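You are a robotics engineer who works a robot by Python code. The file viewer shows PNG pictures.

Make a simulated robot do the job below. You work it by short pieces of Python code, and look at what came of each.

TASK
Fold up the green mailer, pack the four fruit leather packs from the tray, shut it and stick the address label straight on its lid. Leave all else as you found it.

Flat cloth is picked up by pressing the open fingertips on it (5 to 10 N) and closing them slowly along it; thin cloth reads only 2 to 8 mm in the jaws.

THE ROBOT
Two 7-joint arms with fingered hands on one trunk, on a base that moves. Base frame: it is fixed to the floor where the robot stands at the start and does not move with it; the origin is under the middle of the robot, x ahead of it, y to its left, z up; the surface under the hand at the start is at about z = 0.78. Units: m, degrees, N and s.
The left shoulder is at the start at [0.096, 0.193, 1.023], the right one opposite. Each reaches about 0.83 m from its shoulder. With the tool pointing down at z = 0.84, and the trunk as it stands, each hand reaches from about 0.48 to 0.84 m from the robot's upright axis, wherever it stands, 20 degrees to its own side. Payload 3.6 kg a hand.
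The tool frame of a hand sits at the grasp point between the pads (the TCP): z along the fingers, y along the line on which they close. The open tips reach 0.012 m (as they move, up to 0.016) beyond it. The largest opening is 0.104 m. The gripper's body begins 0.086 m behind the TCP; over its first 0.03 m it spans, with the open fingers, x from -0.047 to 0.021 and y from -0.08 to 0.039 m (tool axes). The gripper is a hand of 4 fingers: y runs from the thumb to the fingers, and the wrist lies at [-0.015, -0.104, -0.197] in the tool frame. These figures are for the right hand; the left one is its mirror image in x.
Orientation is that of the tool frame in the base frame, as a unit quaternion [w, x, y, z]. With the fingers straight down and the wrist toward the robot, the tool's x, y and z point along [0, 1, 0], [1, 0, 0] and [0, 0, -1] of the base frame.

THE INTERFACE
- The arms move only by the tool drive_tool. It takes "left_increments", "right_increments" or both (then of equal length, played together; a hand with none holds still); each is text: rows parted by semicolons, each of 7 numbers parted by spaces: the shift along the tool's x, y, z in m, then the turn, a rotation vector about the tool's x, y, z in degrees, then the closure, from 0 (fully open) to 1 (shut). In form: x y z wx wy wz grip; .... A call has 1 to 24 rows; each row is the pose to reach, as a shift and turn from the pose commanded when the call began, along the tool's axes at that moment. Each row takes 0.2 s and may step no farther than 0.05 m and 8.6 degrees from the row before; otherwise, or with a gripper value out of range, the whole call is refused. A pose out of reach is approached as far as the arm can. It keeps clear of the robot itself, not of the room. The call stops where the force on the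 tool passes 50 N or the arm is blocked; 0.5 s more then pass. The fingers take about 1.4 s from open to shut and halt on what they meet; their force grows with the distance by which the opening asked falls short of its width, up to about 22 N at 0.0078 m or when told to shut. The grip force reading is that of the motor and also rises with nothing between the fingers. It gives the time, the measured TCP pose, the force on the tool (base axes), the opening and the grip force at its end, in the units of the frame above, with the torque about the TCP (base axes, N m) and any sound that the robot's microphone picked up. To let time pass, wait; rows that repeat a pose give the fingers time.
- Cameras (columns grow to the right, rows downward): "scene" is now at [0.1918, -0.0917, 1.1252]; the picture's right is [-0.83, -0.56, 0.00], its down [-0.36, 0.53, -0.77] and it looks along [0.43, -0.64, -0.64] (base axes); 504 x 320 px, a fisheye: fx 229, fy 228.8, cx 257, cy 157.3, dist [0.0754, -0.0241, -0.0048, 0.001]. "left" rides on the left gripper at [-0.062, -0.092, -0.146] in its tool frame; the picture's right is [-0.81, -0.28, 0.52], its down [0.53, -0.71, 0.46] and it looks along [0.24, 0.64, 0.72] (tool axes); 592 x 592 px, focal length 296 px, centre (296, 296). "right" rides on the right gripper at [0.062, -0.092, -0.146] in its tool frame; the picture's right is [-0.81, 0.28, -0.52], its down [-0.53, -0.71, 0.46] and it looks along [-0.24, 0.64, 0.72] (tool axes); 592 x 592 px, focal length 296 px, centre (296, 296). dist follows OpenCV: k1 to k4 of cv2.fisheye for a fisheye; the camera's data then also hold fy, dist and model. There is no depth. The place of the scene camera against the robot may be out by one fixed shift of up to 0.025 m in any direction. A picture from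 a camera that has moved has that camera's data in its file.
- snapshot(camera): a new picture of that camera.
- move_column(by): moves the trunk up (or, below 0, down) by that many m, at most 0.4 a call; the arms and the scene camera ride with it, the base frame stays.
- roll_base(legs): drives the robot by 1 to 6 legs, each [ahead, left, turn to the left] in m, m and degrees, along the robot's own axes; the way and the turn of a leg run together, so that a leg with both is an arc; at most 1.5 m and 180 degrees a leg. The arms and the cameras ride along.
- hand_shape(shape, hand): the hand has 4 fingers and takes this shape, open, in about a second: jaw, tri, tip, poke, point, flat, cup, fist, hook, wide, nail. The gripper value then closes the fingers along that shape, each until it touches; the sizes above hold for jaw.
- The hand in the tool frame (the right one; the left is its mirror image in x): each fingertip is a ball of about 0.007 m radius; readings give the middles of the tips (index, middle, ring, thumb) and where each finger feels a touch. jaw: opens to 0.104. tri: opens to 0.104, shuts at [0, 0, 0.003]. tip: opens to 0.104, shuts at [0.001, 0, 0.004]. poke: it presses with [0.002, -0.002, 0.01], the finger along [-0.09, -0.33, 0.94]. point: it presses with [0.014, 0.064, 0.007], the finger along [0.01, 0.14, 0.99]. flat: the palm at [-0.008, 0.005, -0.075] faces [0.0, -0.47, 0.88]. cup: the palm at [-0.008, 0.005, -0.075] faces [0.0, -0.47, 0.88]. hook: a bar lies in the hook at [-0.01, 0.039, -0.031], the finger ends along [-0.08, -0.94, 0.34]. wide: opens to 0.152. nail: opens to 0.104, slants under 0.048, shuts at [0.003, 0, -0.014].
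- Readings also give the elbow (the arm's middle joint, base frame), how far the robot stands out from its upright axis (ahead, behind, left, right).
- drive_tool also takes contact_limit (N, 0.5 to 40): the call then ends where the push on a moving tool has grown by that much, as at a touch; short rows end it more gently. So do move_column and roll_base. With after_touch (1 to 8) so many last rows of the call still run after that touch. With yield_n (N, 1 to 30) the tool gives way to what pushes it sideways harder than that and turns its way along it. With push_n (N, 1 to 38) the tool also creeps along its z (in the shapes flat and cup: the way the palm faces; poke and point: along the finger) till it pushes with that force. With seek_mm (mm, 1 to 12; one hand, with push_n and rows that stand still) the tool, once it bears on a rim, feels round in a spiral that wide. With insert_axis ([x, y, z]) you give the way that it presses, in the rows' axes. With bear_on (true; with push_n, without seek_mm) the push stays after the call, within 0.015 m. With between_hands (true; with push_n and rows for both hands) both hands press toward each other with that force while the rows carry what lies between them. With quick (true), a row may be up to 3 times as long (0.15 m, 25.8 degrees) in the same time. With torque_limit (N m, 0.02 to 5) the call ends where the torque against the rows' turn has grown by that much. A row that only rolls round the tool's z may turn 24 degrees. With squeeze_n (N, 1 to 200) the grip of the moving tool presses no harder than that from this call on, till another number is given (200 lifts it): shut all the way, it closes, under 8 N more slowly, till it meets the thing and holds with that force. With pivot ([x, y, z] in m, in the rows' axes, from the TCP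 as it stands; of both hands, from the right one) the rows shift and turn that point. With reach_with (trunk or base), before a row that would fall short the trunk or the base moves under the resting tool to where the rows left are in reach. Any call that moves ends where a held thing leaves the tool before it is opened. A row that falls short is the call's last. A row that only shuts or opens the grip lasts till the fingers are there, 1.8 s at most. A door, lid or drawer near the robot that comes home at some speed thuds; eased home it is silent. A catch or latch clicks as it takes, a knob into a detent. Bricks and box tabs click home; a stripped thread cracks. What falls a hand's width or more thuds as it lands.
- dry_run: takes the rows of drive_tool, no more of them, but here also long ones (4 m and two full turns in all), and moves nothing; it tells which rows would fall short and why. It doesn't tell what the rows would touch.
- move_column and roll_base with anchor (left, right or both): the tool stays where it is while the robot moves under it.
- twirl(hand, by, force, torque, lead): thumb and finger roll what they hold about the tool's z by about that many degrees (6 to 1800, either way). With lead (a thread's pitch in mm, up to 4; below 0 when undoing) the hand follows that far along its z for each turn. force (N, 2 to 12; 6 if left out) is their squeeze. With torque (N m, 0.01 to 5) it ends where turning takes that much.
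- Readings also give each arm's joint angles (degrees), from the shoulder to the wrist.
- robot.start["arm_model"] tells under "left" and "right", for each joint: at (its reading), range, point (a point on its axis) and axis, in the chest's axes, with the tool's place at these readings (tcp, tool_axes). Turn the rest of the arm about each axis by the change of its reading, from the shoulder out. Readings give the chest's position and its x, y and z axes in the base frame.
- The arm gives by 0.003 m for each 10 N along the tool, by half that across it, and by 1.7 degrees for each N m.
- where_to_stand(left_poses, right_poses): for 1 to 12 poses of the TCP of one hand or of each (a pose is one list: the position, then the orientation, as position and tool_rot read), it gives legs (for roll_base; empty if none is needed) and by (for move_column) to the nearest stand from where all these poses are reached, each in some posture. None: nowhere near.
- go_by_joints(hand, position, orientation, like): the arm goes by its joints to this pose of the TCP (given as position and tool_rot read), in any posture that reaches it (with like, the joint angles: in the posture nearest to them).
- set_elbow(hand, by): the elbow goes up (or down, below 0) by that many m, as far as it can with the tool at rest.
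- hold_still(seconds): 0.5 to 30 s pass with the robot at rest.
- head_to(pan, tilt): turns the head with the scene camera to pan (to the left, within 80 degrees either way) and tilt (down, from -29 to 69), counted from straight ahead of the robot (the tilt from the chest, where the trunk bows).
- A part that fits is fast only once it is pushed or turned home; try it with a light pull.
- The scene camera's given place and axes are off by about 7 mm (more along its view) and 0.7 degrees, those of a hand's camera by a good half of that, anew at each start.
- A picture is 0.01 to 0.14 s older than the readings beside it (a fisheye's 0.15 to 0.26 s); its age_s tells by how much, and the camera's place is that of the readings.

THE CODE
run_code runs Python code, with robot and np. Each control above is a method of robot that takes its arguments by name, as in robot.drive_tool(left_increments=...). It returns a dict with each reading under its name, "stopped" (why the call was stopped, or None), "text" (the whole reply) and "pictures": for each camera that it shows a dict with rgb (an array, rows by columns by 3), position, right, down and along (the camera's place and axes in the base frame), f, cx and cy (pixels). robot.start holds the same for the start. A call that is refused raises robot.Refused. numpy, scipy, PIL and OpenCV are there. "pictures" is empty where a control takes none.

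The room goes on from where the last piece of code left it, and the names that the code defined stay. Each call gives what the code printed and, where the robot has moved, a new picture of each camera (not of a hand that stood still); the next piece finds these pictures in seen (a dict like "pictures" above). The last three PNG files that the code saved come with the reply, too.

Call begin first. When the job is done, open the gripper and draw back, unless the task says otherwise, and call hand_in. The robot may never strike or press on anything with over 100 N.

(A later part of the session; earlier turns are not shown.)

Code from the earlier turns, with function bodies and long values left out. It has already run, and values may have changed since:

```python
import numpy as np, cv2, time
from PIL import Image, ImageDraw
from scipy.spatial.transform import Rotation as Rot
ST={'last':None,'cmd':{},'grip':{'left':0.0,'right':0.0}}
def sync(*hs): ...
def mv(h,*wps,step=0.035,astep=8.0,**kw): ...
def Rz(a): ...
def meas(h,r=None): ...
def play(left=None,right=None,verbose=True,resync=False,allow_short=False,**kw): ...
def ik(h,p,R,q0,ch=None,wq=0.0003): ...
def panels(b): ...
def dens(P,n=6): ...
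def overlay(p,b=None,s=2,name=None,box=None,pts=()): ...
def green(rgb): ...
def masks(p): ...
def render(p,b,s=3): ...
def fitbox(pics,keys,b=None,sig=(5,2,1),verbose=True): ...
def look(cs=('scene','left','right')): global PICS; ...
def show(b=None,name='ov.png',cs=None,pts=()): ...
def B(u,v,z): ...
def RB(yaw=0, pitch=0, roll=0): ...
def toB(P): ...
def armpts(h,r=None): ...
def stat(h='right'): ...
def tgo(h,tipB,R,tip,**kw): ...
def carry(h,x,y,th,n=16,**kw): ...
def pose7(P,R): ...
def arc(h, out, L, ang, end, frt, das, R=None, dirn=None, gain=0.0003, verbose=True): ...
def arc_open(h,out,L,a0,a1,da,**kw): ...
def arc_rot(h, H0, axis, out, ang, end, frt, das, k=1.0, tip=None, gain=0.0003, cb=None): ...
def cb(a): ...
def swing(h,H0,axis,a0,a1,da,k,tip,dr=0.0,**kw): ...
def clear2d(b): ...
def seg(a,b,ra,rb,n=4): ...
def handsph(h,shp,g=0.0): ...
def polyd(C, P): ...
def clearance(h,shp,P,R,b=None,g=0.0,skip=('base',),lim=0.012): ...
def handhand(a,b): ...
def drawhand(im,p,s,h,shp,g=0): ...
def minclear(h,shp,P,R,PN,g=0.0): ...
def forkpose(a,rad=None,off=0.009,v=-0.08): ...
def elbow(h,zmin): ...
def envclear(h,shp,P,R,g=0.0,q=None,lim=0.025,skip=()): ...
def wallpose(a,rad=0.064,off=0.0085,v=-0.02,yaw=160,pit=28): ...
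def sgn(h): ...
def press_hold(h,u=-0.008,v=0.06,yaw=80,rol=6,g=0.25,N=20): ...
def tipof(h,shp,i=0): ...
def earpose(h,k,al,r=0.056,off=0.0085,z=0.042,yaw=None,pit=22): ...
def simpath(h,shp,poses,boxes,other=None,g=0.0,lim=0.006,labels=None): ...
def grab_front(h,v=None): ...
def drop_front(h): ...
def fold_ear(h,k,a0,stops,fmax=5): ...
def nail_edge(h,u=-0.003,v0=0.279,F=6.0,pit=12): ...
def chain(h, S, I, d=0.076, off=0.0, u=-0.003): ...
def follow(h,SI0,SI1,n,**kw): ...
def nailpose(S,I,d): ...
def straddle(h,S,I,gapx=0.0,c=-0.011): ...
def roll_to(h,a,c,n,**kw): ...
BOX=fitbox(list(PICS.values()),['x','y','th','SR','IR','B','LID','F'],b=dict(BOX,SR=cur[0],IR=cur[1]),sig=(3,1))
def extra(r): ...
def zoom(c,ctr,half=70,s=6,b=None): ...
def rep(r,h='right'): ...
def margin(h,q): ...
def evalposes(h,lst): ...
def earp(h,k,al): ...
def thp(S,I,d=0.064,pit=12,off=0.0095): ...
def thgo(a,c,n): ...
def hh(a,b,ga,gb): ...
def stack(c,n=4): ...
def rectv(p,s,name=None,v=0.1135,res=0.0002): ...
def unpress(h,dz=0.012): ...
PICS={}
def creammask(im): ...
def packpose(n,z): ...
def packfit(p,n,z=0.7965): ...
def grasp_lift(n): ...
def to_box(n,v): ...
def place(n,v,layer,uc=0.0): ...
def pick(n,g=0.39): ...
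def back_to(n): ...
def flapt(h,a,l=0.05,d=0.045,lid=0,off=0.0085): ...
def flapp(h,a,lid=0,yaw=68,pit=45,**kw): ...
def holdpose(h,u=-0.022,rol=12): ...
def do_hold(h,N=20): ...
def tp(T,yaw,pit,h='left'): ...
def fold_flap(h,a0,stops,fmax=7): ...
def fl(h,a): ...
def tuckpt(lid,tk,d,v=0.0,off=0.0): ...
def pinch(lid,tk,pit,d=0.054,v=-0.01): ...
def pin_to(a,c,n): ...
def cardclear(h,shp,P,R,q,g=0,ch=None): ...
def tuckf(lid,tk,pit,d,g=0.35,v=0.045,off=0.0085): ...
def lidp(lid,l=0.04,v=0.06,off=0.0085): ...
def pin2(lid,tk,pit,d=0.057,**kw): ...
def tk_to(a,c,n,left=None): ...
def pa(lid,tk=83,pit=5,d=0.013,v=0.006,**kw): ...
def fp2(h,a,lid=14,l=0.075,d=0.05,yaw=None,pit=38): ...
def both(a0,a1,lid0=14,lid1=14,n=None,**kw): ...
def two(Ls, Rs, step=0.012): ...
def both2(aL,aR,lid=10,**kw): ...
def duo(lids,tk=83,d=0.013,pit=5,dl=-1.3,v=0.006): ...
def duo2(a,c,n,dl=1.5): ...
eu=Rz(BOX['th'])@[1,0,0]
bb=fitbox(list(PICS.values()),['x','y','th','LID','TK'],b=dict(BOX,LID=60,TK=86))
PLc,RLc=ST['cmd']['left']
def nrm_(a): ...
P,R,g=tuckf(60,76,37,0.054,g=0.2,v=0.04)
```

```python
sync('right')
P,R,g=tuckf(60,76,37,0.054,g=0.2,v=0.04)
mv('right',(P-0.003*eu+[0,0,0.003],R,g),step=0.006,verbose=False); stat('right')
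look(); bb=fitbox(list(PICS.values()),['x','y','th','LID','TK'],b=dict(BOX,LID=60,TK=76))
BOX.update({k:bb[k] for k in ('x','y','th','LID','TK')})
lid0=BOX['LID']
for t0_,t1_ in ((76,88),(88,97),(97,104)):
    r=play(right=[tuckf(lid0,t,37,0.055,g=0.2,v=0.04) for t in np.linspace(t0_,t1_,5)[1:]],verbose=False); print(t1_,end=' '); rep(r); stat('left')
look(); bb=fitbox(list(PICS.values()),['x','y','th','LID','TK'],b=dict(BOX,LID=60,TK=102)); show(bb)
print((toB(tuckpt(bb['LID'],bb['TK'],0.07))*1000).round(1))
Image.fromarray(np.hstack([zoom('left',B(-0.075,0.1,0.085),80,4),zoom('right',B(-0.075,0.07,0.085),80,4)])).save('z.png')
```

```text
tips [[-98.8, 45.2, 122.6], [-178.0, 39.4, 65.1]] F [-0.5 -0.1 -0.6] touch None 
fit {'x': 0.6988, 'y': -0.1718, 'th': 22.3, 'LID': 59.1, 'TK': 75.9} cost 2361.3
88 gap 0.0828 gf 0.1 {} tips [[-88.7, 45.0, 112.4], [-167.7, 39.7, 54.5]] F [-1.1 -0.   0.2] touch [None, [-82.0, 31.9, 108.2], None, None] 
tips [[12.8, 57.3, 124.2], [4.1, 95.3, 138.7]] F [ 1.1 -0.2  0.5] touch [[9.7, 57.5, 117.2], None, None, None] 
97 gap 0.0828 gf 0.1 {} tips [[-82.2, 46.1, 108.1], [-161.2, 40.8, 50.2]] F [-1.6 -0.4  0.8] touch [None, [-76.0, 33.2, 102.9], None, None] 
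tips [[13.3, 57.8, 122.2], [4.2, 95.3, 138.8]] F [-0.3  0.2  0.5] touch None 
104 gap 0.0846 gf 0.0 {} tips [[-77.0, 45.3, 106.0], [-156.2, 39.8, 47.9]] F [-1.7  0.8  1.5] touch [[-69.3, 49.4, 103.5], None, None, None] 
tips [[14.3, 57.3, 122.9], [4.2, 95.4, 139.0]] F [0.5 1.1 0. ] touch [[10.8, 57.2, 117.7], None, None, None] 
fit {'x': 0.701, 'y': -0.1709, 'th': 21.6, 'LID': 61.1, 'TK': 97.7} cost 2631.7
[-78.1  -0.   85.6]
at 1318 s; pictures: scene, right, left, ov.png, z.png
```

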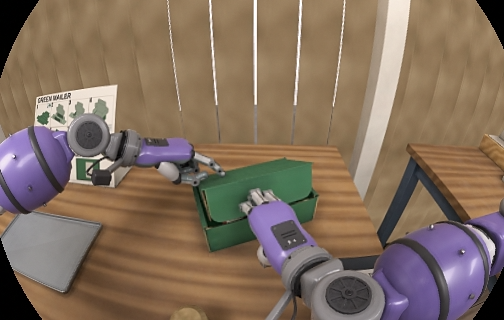

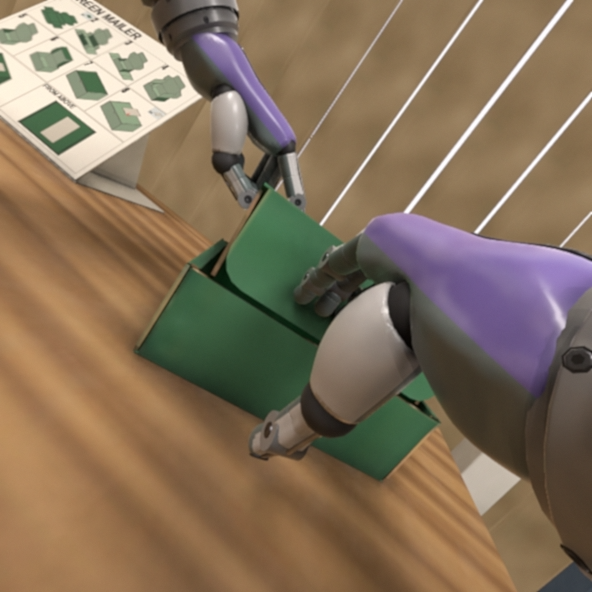

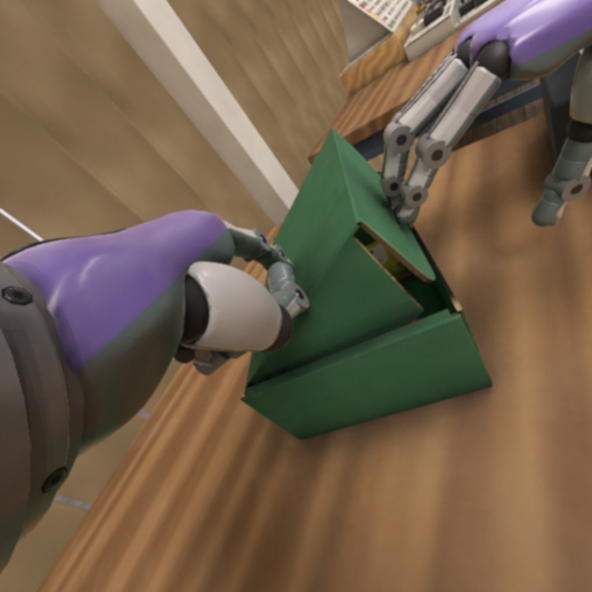

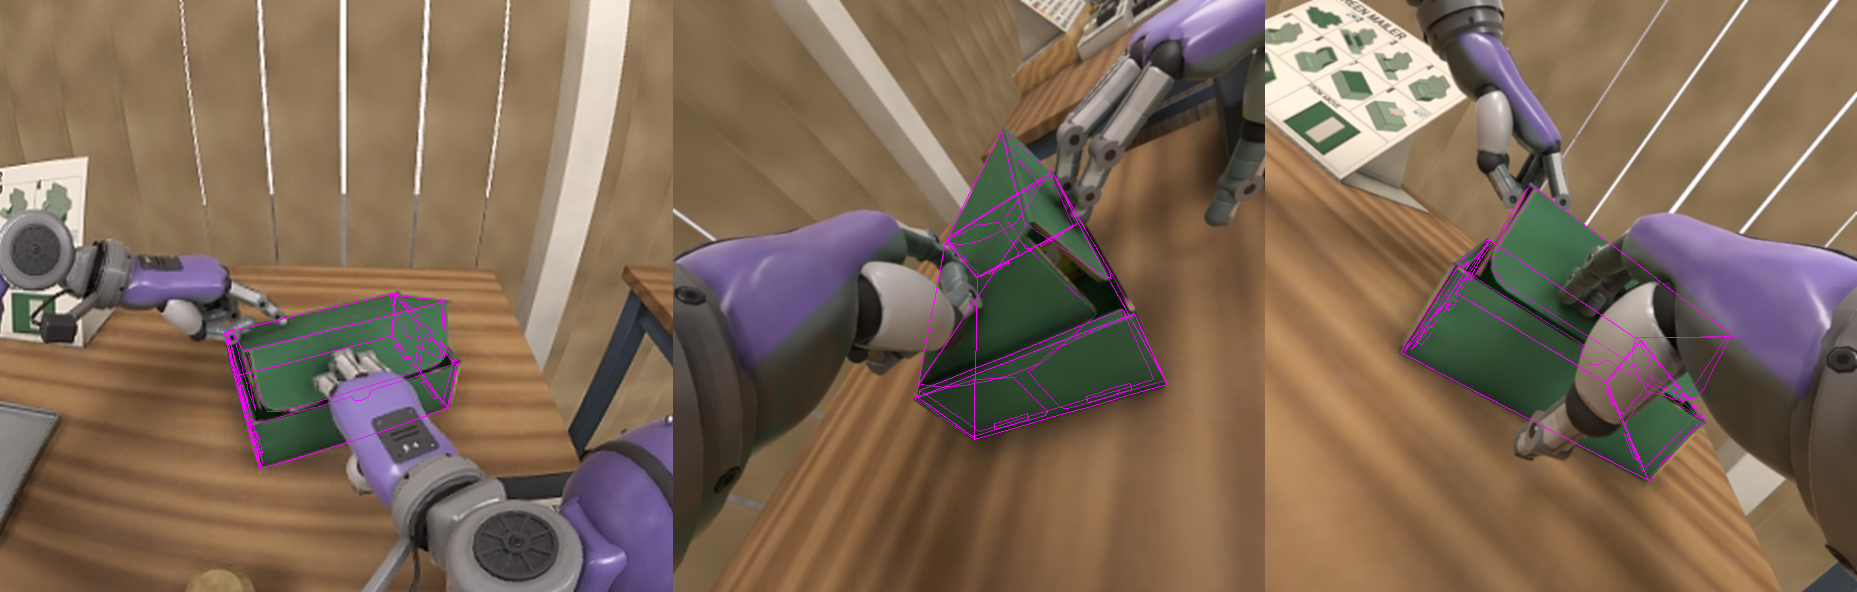

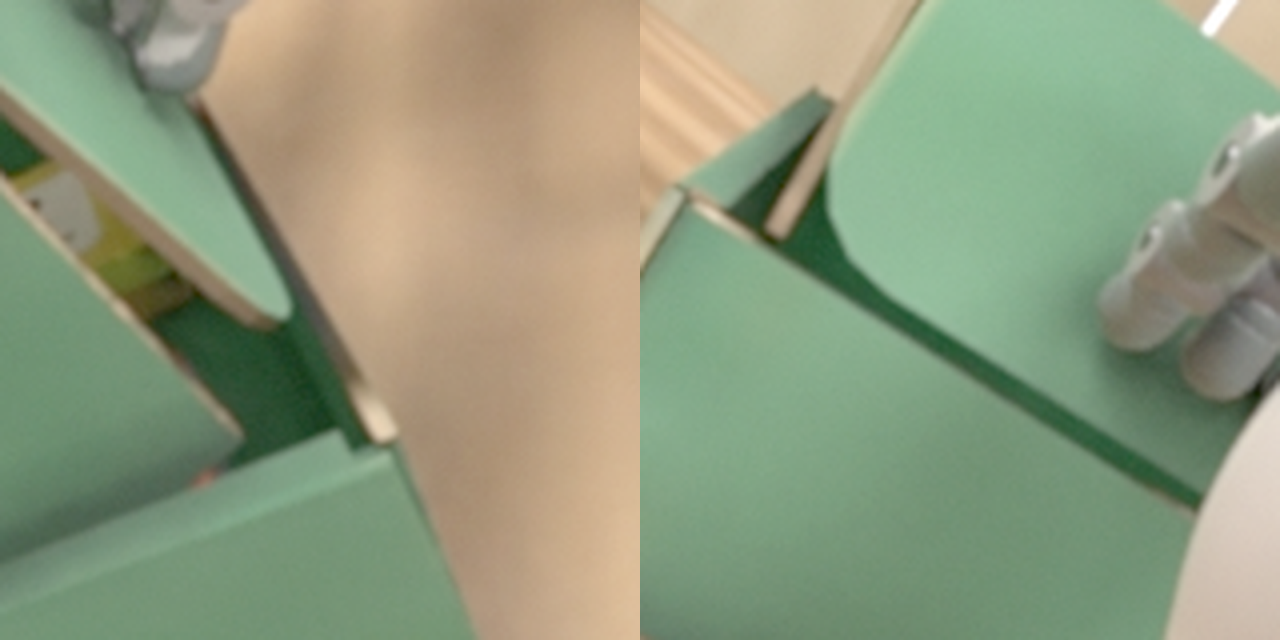

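```python
BOX.update({k:bb[k] for k in ('x','y','th','LID','TK')})
ev=Rz(BOX['th'])@[0,1,0]; eu=Rz(BOX['th'])@[1,0,0]
def backp(du=0.0,v=0.04,z=0.062,yaw=92,pit=22,rol=8):
    R=Rot.from_rotvec(ev*np.radians(rol)).as_matrix()@RB(-yaw,pit,0)
    return B(0.0785+0.008+du,v,z)-R@tipof('left','point'),R,0
for yaw,rol in ((85,10),(90,8),(85,18)):
    P,R,_=backp(yaw=yaw,rol=rol); print(yaw,rol); simpath('left','point',[(P,R)],[BOX],lim=0.012)
    q,_,_=ik('left',P,R,ST['last']['left_joint angles']); print(cardclear('left','point',P,R,q))
```

```text
85 10
0 [101, 33, -62, 49, 122, -62, -62] 0.0 {'B': (-8, [-12, -10, -35]), 'LID': (-3, [-17, 31, -27]), 'BL': (-8, [-12, -10, -35]), 'SL': (-8, [-12, -10, -35]), 'rollL': (1, [-12, -10, -35]), 'IL': (-3, [-12, -10, -35]), 'DL': (1, [-14, 4, -32])} {} 
0.128
90 8
0 [103, 29, -61, 38, 122, -69, -72] 0.0 {'B': (-2, [-12, -10, -35]), 'LID': (-1, [-17, 31, -27]), 'BL': (-2, [-12, -10, -35]), 'SL': (-2, [-12, -10, -35]), 'rollL': (6, [-12, -10, -35]), 'IL': (3, [-12, -10, -35]), 'DL': (6, [-14, 4, -32])} {} 
0.114
85 18
0 [103, 29, -62, 38, 123, -70, -61] 0.0 {'B': (-7, [-12, -10, -35]), 'LID': (-1, [-16, 17, -30]), 'BL': (-7, [-12, -10, -35]), 'SL': (-7, [-12, -10, -35]), 'rollL': (1, [-12, -10, -35]), 'IL': (-2, [-12, -10, -35]), 'DL': (2, [-14, 4, -32])} {} 
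0.111
at 1318 s; pictures: none, as the robot has not moved
```

```python
q0=ST['last']['left_joint angles']
for v_ in (0.045,0.07):
  for yaw,pit,rol,z_ in ((80,5,8,0.068),(80,-5,8,0.068),(75,0,5,0.069),(70,-8,0,0.069),(85,10,10,0.07),(90,15,8,0.07)):
    P,R,_=backp(v=v_,yaw=yaw,pit=pit,rol=rol,z=z_); q,e1,_=ik('left',P,R,q0)
    print(v_,yaw,pit,rol,np.round(q).astype(int).tolist(),round(e1,3),clearance('left','point',P,R,BOX,lim=0.006),cardclear('left','point',P,R,q),hh(('left','point',P,R),('right','jaw',*meas('right')),0,0.2))
```

```text
0.045 80 5 8 [112, 34, -75, 54, 110, -65, -43] 0.0 {'B': (1, [-14, 61, 0]), 'LID': (2, [-14, 60, -8])} 0.171 0.151
0.045 80 -5 8 [118, 26, -79, 45, 106, -74, -42] 0.0 {'B': (1, [-14, 61, 0]), 'LID': (3, [-14, 60, -8])} 0.184 0.151
0.045 75 0 5 [116, 35, -80, 62, 103, -62, -31] 0.0 {'B': (1, [-14, 61, 0]), 'LID': (2, [-14, 60, -8])} 0.2 0.147
0.045 70 -8 0 [120, 35, -85, 68, 94, -64, -17] 0.0 {'B': (1, [-14, 61, 0]), 'LID': (1, [-14, 60, -8])} 0.237 0.141
0.045 85 10 10 [110, 31, -70, 45, 115, -69, -55] 0.0 {'B': (1, [-14, 61, 0]), 'LID': (2, [-14, 60, -8]), 'BL': (6, [-12, -10, -35]), 'SL': (3, [-12, -10, -35]), 'rollL': (5, [-12, -10, -35])} 0.144 0.155
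0.045 90 15 8 [108, 28, -65, 39, 119, -71, -66] 0.0 {'B': (1, [-14, 61, 0]), 'LID': (2, [-14, 60, -8]), 'BL': (3, [-12, -10, -35]), 'SL': (1, [-12, -10, -35]), 'rollL': (5, [-12, -10, -35]), 'DL': (5, [-14, 4, -32])} 0.126 0.157
0.07 80 5 8 [112, 37, -74, 57, 111, -66, -44] 0.0 {'B': (1, [-14, 61, 0]), 'LID': (2, [-14, 60, -8])} 0.164 0.158
0.07 80 -5 8 [117, 31, -79, 49, 107, -74, -42] 0.0 {'B': (1, [-14, 61, 0]), 'LID': (3, [-14, 60, -8])} 0.174 0.157
0.07 75 0 5 [115, 39, -79, 65, 104, -63, -32] 0.0 {'B': (1, [-14, 61, 0]), 'LID': (2, [-14, 60, -8])} 0.192 0.154
0.07 70 -8 0 [120, 39, -84, 71, 95, -64, -18] 0.0 {'B': (1, [-14, 61, 0]), 'LID': (1, [-14, 60, -8])} 0.228 0.149
0.07 85 10 10 [109, 34, -70, 48, 116, -70, -55] 0.0 {'B': (1, [-14, 61, 0]), 'LID': (2, [-14, 60, -8])} 0.138 0.159
0.07 90 15 8 [107, 32, -65, 42, 119, -72, -67] 0.0 {'B': (1, [-14, 61, 0]), 'LID': (2, [-14, 60, -8]), 'SL': (4, [-16, 17, -30]), 'DL': (6, [-17, 31, -27])} 0.12 0.159
at 1318 s; pictures: none, as the robot has not moved
```

```python
sync('left'); P0,R0=ST['cmd']['left']
bk=lambda du,z=0.068: backp(du=du,v=0.04,z=z,yaw=77,pit=3,rol=9)
mv('left',(P0+0.015*nrm_(61),R0,0),step=0.005,verbose=False); stat('left'); stat('right')
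mv('left',bk(0.012,0.12),bk(0.012),verbose=False); stat('left')
look(); bb=fitbox(list(PICS.values()),['x','y','th','LID','TK'],b=BOX); BOX.update({k:bb[k] for k in ('x','y','th','LID','TK')})
mv('left',bk(0.001),step=0.004,verbose=False); stat('left'); stat('right')
look(); show(BOX)
```

```text
tips [[18.0, 57.2, 135.8], [7.3, 95.1, 152.0]] F [-0.6  0.9  0.4] touch None 
tips [[-79.2, 43.5, 106.2], [-159.0, 37.6, 48.0]] F [-1.2  0.1  0.4] touch [[-71.3, 48.4, 104.3], None, None, None] 
tips [[99.7, 40.3, 68.3], [92.9, 72.9, 94.9]] F [-0.2  0.1  0. ] touch None 
fit {'x': 0.7024, 'y': -0.1701, 'th': 21.1, 'LID': 58.6, 'TK': 113.3} cost 2255.6
tips [[89.1, 39.1, 67.5], [82.1, 71.6, 94.1]] F [ 0.6 -0.5  0.1] touch None 
tips [[-81.2, 43.6, 106.2], [-160.8, 36.2, 47.8]] F [-2.   0.6  0.9] touch [[-73.8, 47.3, 103.7], None, None, None]
at 1322 s; pictures: scene, left, ov.png
```

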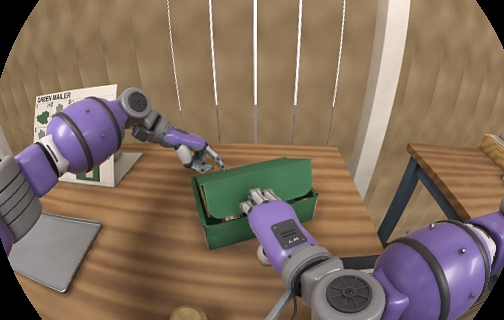

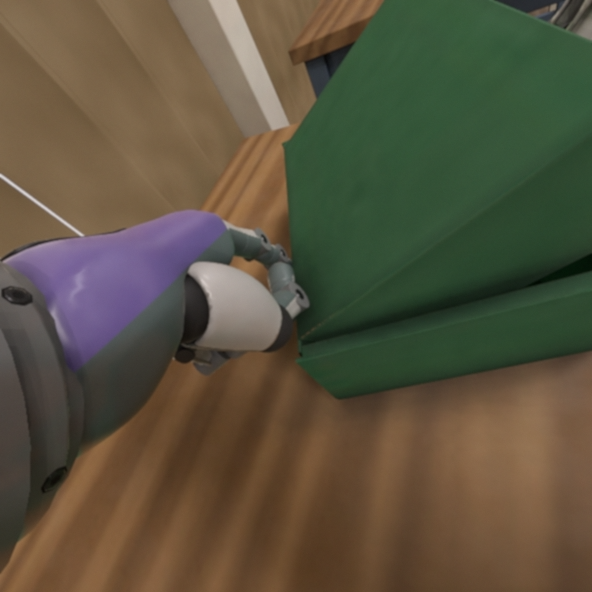

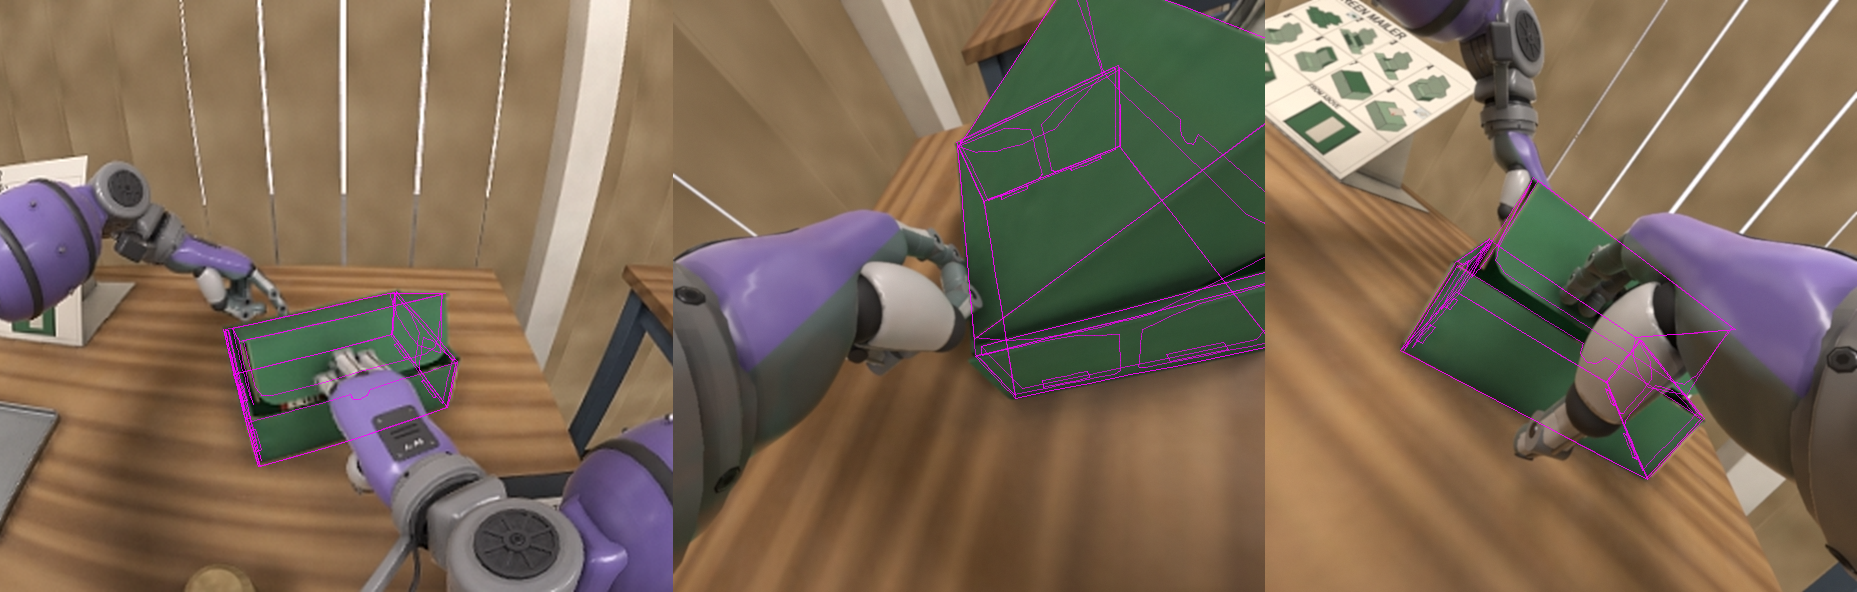

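```python
BOX.update(TK=98)
mv('left',bk(-0.0025),step=0.002,verbose=False); stat('left'); stat('right')
P,R=ST['cmd']['right']
mv('right',(P+0.008*eu-[0,0,0.002],R,0.2),step=0.002,verbose=False); stat('left'); stat('right')
look(); bb=fitbox([PICS['scene'],PICS['right']],['x','y','th','LID'],b=dict(BOX,TK=105)); show(bb)
Image.fromarray(np.hstack([zoom('scene',B(-0.075,0.08,0.085),40,8),zoom('right',B(-0.075,0.07,0.085),80,4)])).save('z.png')
```

```text
tips [[87.0, 40.5, 67.7], [78.8, 73.2, 93.9]] F [ 1.2 -0.6 -0.8] touch [[80.4, 40.4, 66.9], None, None, None] 
tips [[-81.1, 43.6, 106.3], [-160.6, 36.2, 47.8]] F [-2.5  0.6  0.5] touch [[-73.4, 47.6, 103.1], None, None, None] 
tips [[87.0, 40.4, 67.7], [78.8, 73.1, 93.9]] F [ 1.5  0.6 -0.5] touch [[80.4, 40.6, 67.6], None, None, None] 
tips [[-73.0, 43.3, 103.1], [-152.5, 35.9, 44.5]] F [-2.  -0.5  0.5] touch [[-65.8, 46.1, 100.2], None, None, None] 
fit {'x': 0.7059, 'y': -0.1718, 'th': 21.3, 'LID': 58.8} cost 2262.1
at 1324 s; pictures: scene, right, left, ov.png, z.png
```

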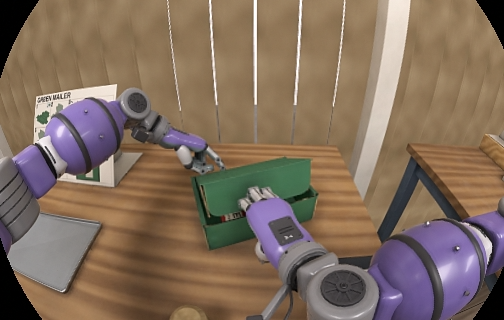

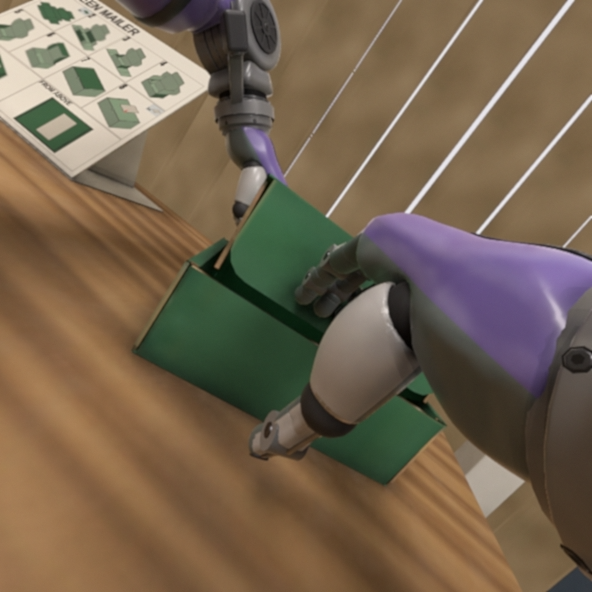

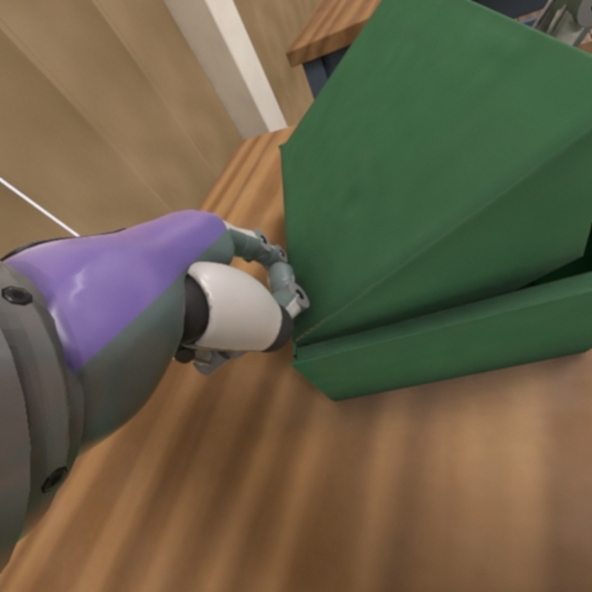

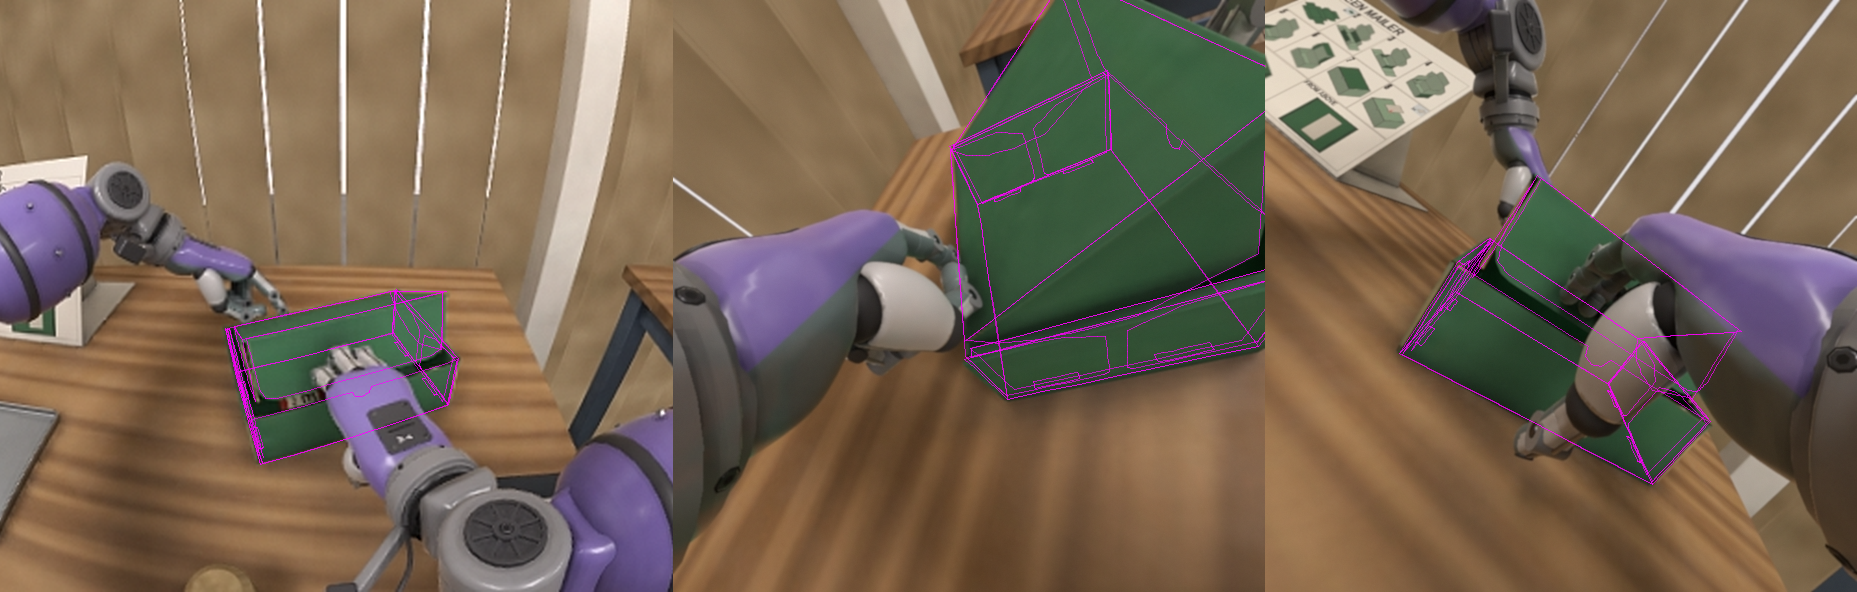

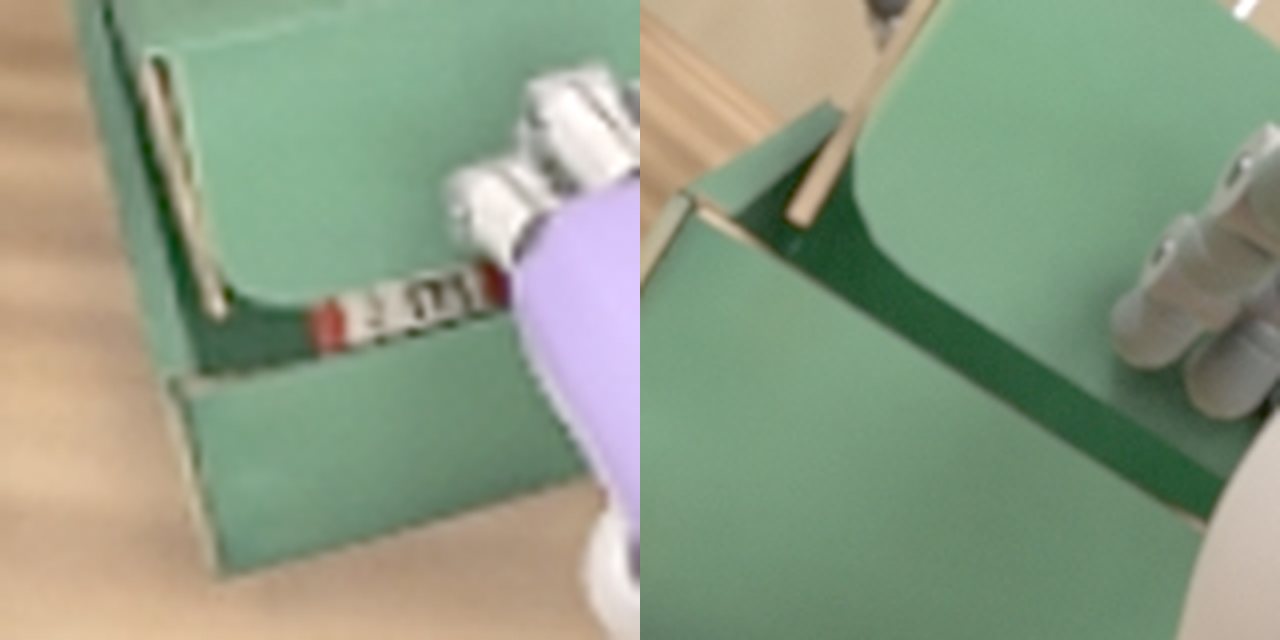

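```python
P,R=ST['cmd']['right']
mv('right',(P-[0,0,0.008]-0.0005*eu,R,0.2),step=0.002,verbose=False); stat('left'); stat('right')
mv('right',(P-[0,0,0.015]-0.0005*eu,R,0.2),step=0.002,verbose=False); stat('left'); stat('right')
look(); bb=fitbox(list(PICS.values()),['x','y','th','LID'],b=dict(BOX,TK=104,LID=64)); show(bb)
Image.fromarray(np.hstack([zoom('scene',B(-0.075,0.08,0.085),40,8),zoom('right',B(-0.075,0.07,0.085),80,4)])).save('z.png')
```

```text
tips [[86.1, 40.6, 67.8], [78.8, 72.9, 94.0]] F [ 2.1  0.2 -0.5] touch [[79.8, 41.0, 67.4], None, None, None] 
tips [[-71.9, 45.4, 95.4], [-152.1, 36.5, 37.0]] F [-1.8 -0.4  0.3] touch [[-64.8, 43.0, 94.2], None, None, None] 
tips [[86.2, 40.6, 67.7], [78.9, 72.9, 93.9]] F [ 2.   0.7 -0.4] touch [[80.7, 40.7, 67.2], None, None, None] 
tips [[-72.0, 43.1, 87.6], [-151.3, 35.5, 29.3]] F [-3.2  0.7  1.3] touch [[-65.4, 43.6, 84.9], None, None, None] 
fit {'x': 0.703, 'y': -0.1706, 'th': 21.4, 'LID': 61.2} cost 2732.4
at 1327 s; pictures: scene, right, left, ov.png, z.png
```

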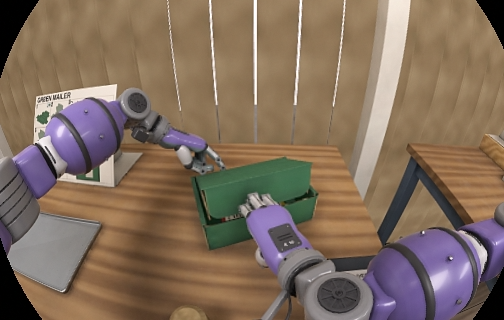

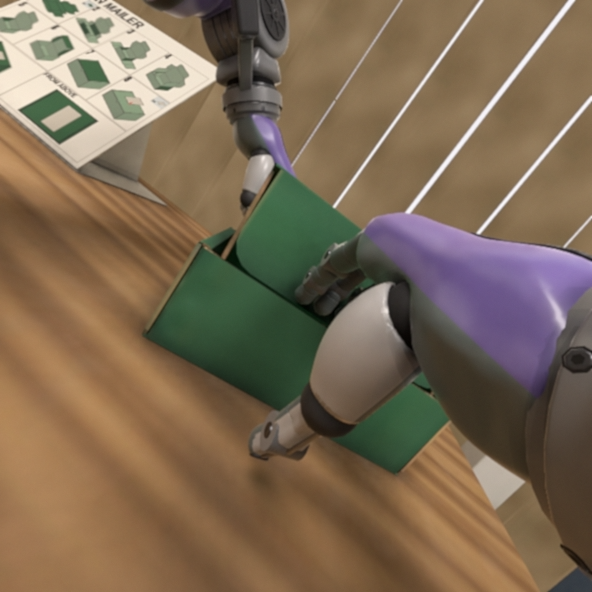

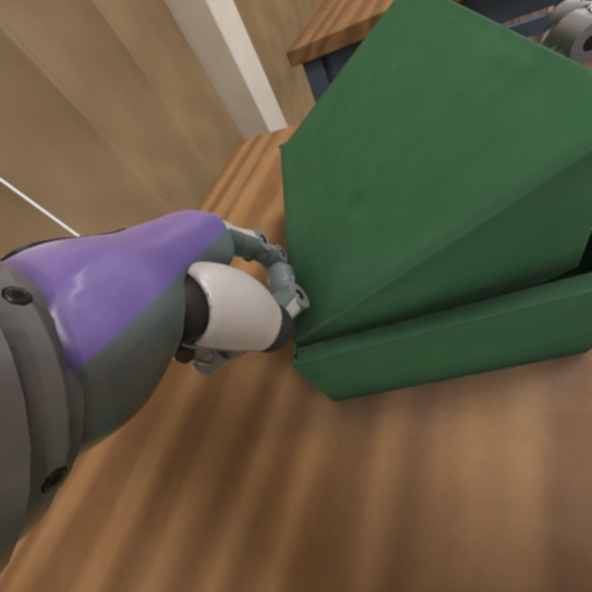

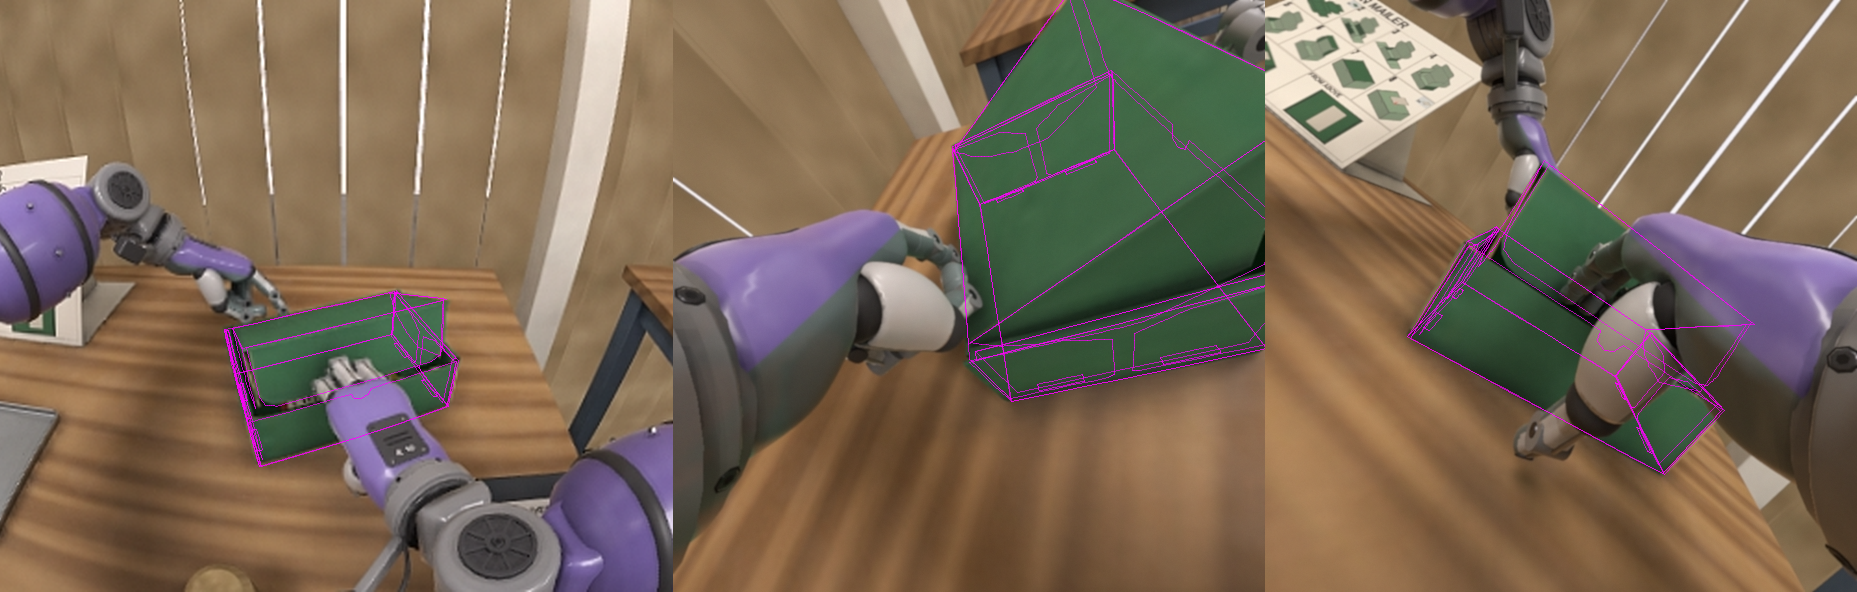

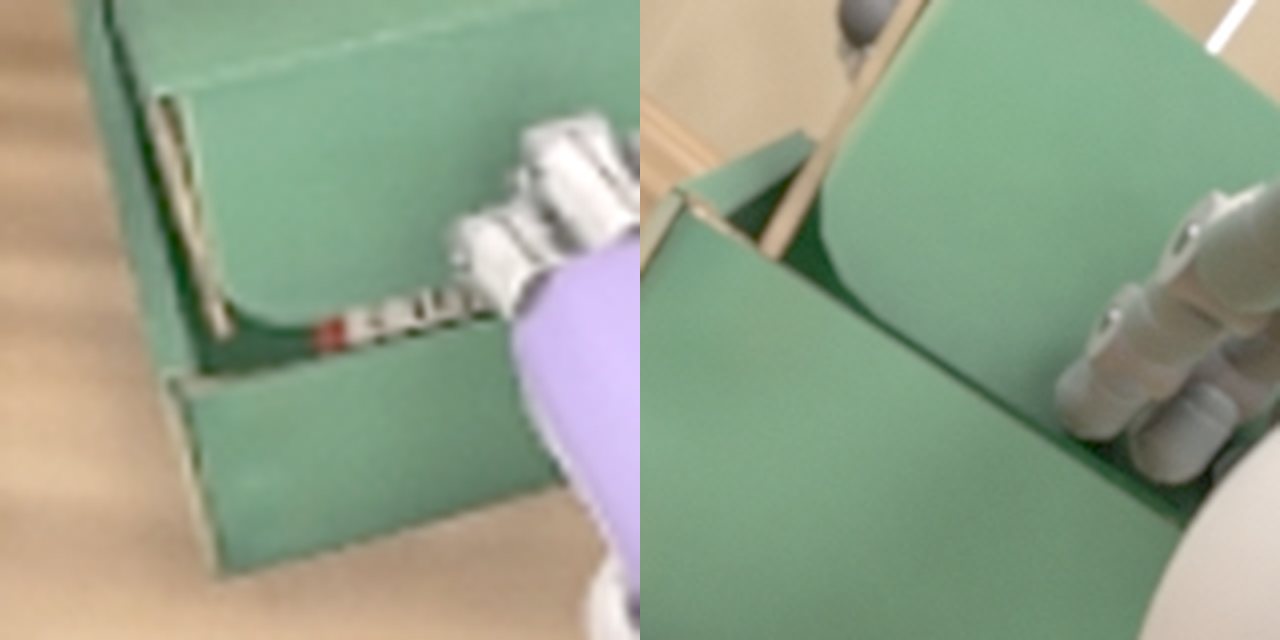

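```python
Rl=bk(0)[1]; tl=tipof('left','point')
def lp(ang,l,rad=0.0058,v=0.04):
    a=np.radians(ang)
    return B(0.0785+rad*np.cos(a)-l*np.sin(a),v,0.0783+rad*np.sin(a)+l*np.cos(a))-Rl@tl,Rl,0
rows=[lp(0,-0.007),lp(0,-0.0035),lp(0,0),lp(30,0),lp(61,0),lp(62,0.005),lp(63,0.01),lp(63,0.015),lp(63.5,0.02),lp(64,0.025,0.006),lp(65,0.03,0.006)]
play(left=rows,verbose=False); stat('left'); stat('right')
look(); bb=fitbox(list(PICS.values()),['x','y','th','LID'],b=dict(BOX,TK=104,LID=64)); show(bb)
Image.fromarray(np.hstack([zoom('scene',B(-0.075,0.08,0.085),40,8),zoom('right',B(-0.075,0.07,0.085),80,4)])).save('z.png')
```

```text
tips [[54.6, 38.2, 97.6], [47.8, 71.4, 122.3]] F [ 1.5 -0.3  1. ] touch [[52.0, 33.9, 92.5], None, None, None] 
tips [[-72.1, 43.0, 87.2], [-151.6, 35.5, 29.1]] F [-2.4  0.6  0.4] touch [[-64.4, 45.9, 83.9], None, None, None] 
fit {'x': 0.6996, 'y': -0.1717, 'th': 21.8, 'LID': 60.7} cost 3258.9
at 1329 s; pictures: scene, left, ov.png, z.png
```

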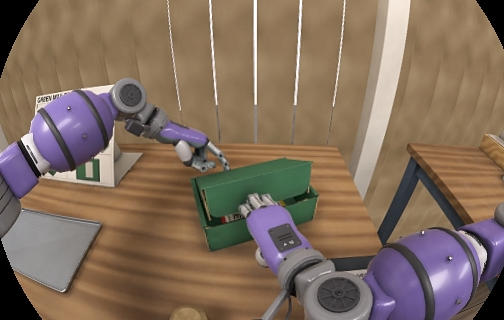

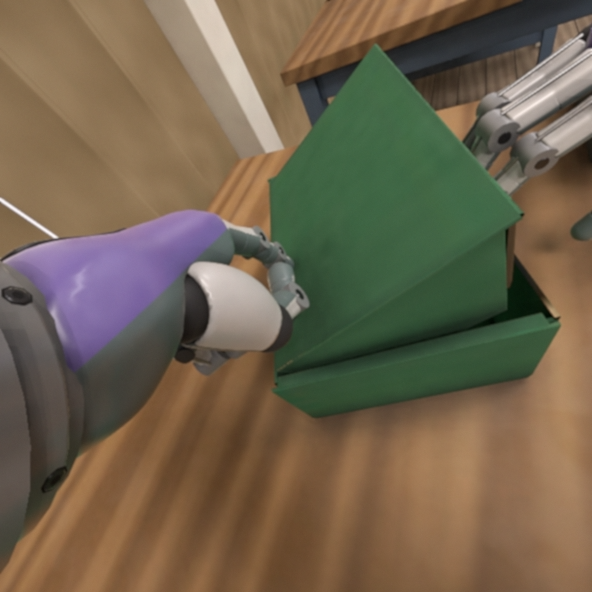

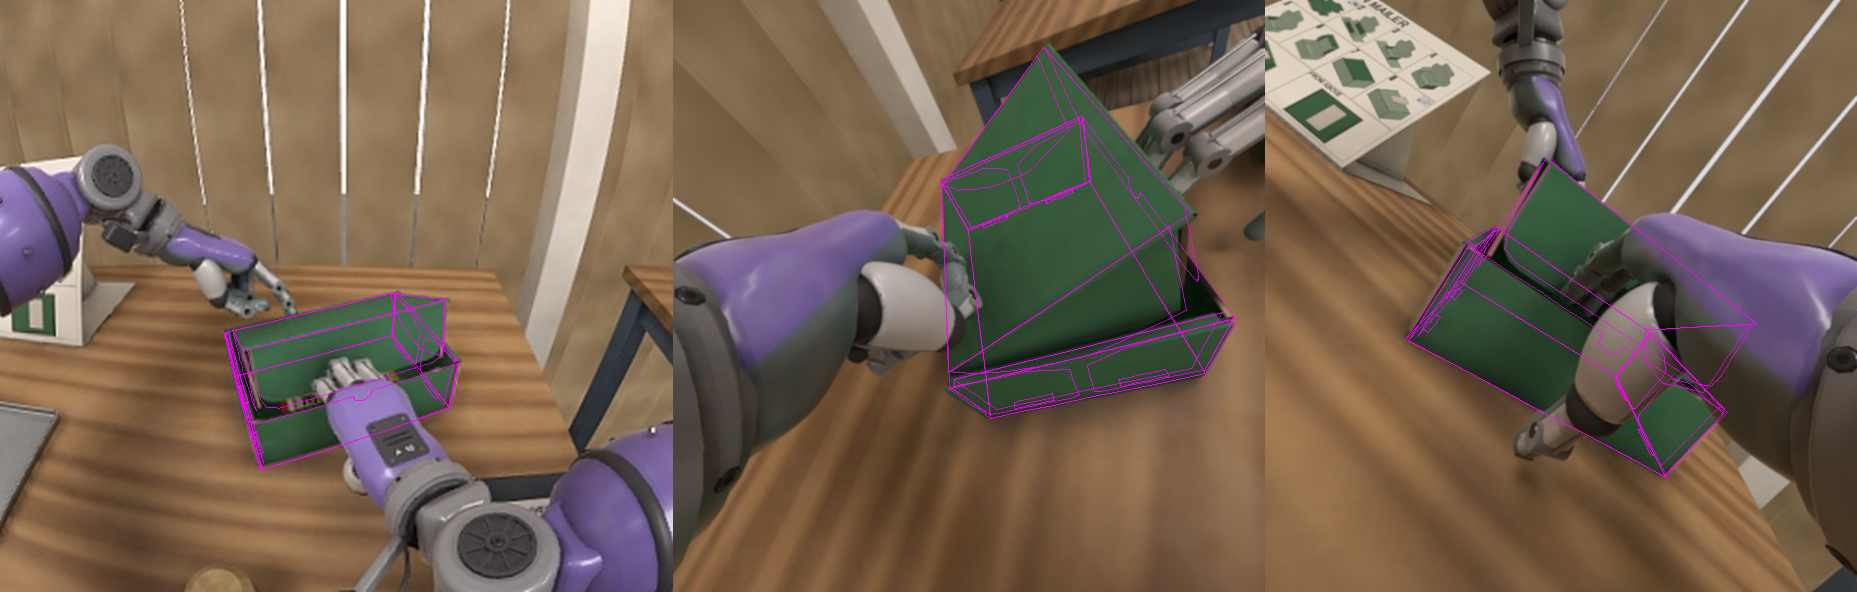

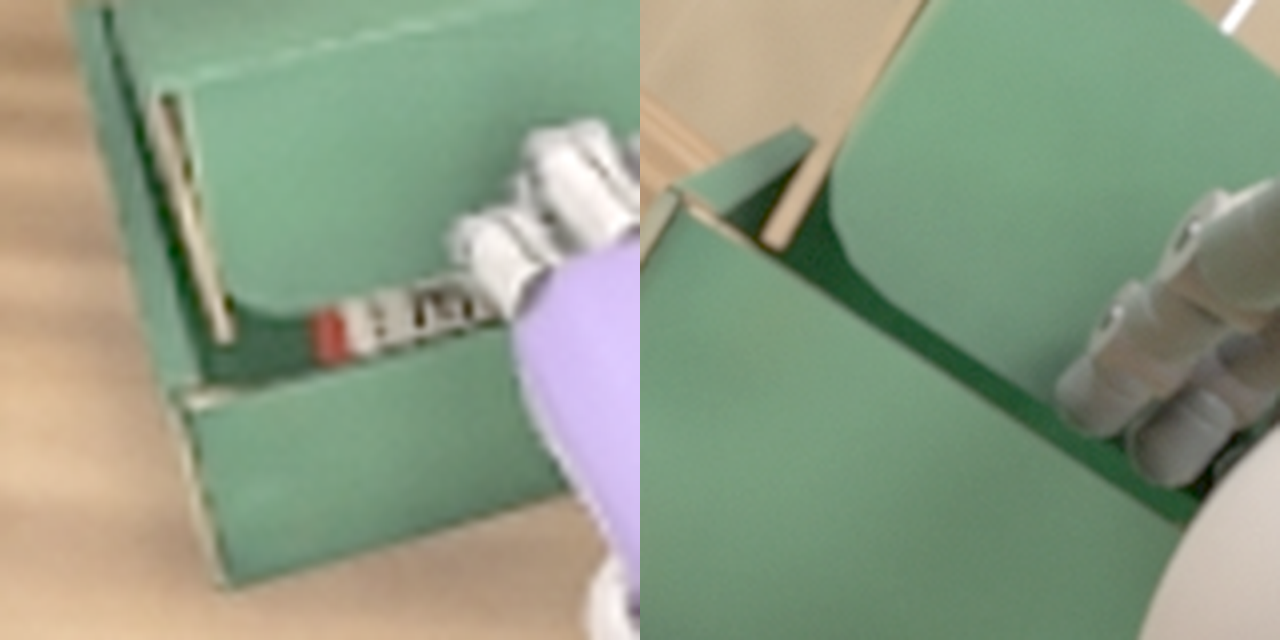

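```python
PLc,_=ST['cmd']['left']; PRc,RRc=ST['cmd']['right']
for k in (1,2,3):
    r=play(left=[(PLc-[0,0,0.001*(2*k-1)],Rl,0),(PLc-[0,0,0.002*k],Rl,0)],right=[(PRc-0.001*k*eu+[0,0,0.0005*k],RRc,0.2)]*2,verbose=False); stat('left'); stat('right')
look(); bb=fitbox(list(PICS.values()),['x','y','th','LID'],b=dict(BOX,TK=106,LID=66)); show(bb)
Image.fromarray(np.hstack([zoom('scene',B(-0.075,0.08,0.085),40,8),zoom('right',B(-0.075,0.07,0.085),80,4)])).save('z.png')
```

```text
tips [[55.2, 38.0, 97.2], [48.0, 71.1, 122.9]] F [ 2.  -0.7  3.5] touch [[51.9, 34.9, 92.0], None, None, None] 
tips [[-73.5, 44.0, 89.0], [-153.0, 36.6, 30.9]] F [-2.2 -0.8  0.6] touch [[-65.9, 47.4, 86.5], None, None, None] 
tips [[56.6, 37.4, 97.6], [48.7, 70.0, 121.9]] F [ 1.7 -0.2  6.2] touch [[51.6, 31.9, 90.8], None, None, None] 
tips [[-74.5, 43.5, 88.3], [-154.0, 36.1, 30.2]] F [-2.  -0.7 -0.6] touch [[-65.8, 45.3, 85.3], None, None, None] 
tips [[56.2, 38.1, 96.4], [49.5, 71.6, 121.9]] F [1.7 0.8 8. ] touch [[53.2, 33.3, 92.4], None, None, None] 
tips [[-76.2, 43.8, 88.7], [-156.1, 37.2, 31.4]] F [-1.6  0.5  0. ] touch [[-68.0, 45.7, 87.0], None, None, None] 
fit {'x': 0.7002, 'y': -0.1729, 'th': 21.8, 'LID': 62.7} cost 3064.7
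at 1332 s; pictures: scene, right, ov.png, z.png
```

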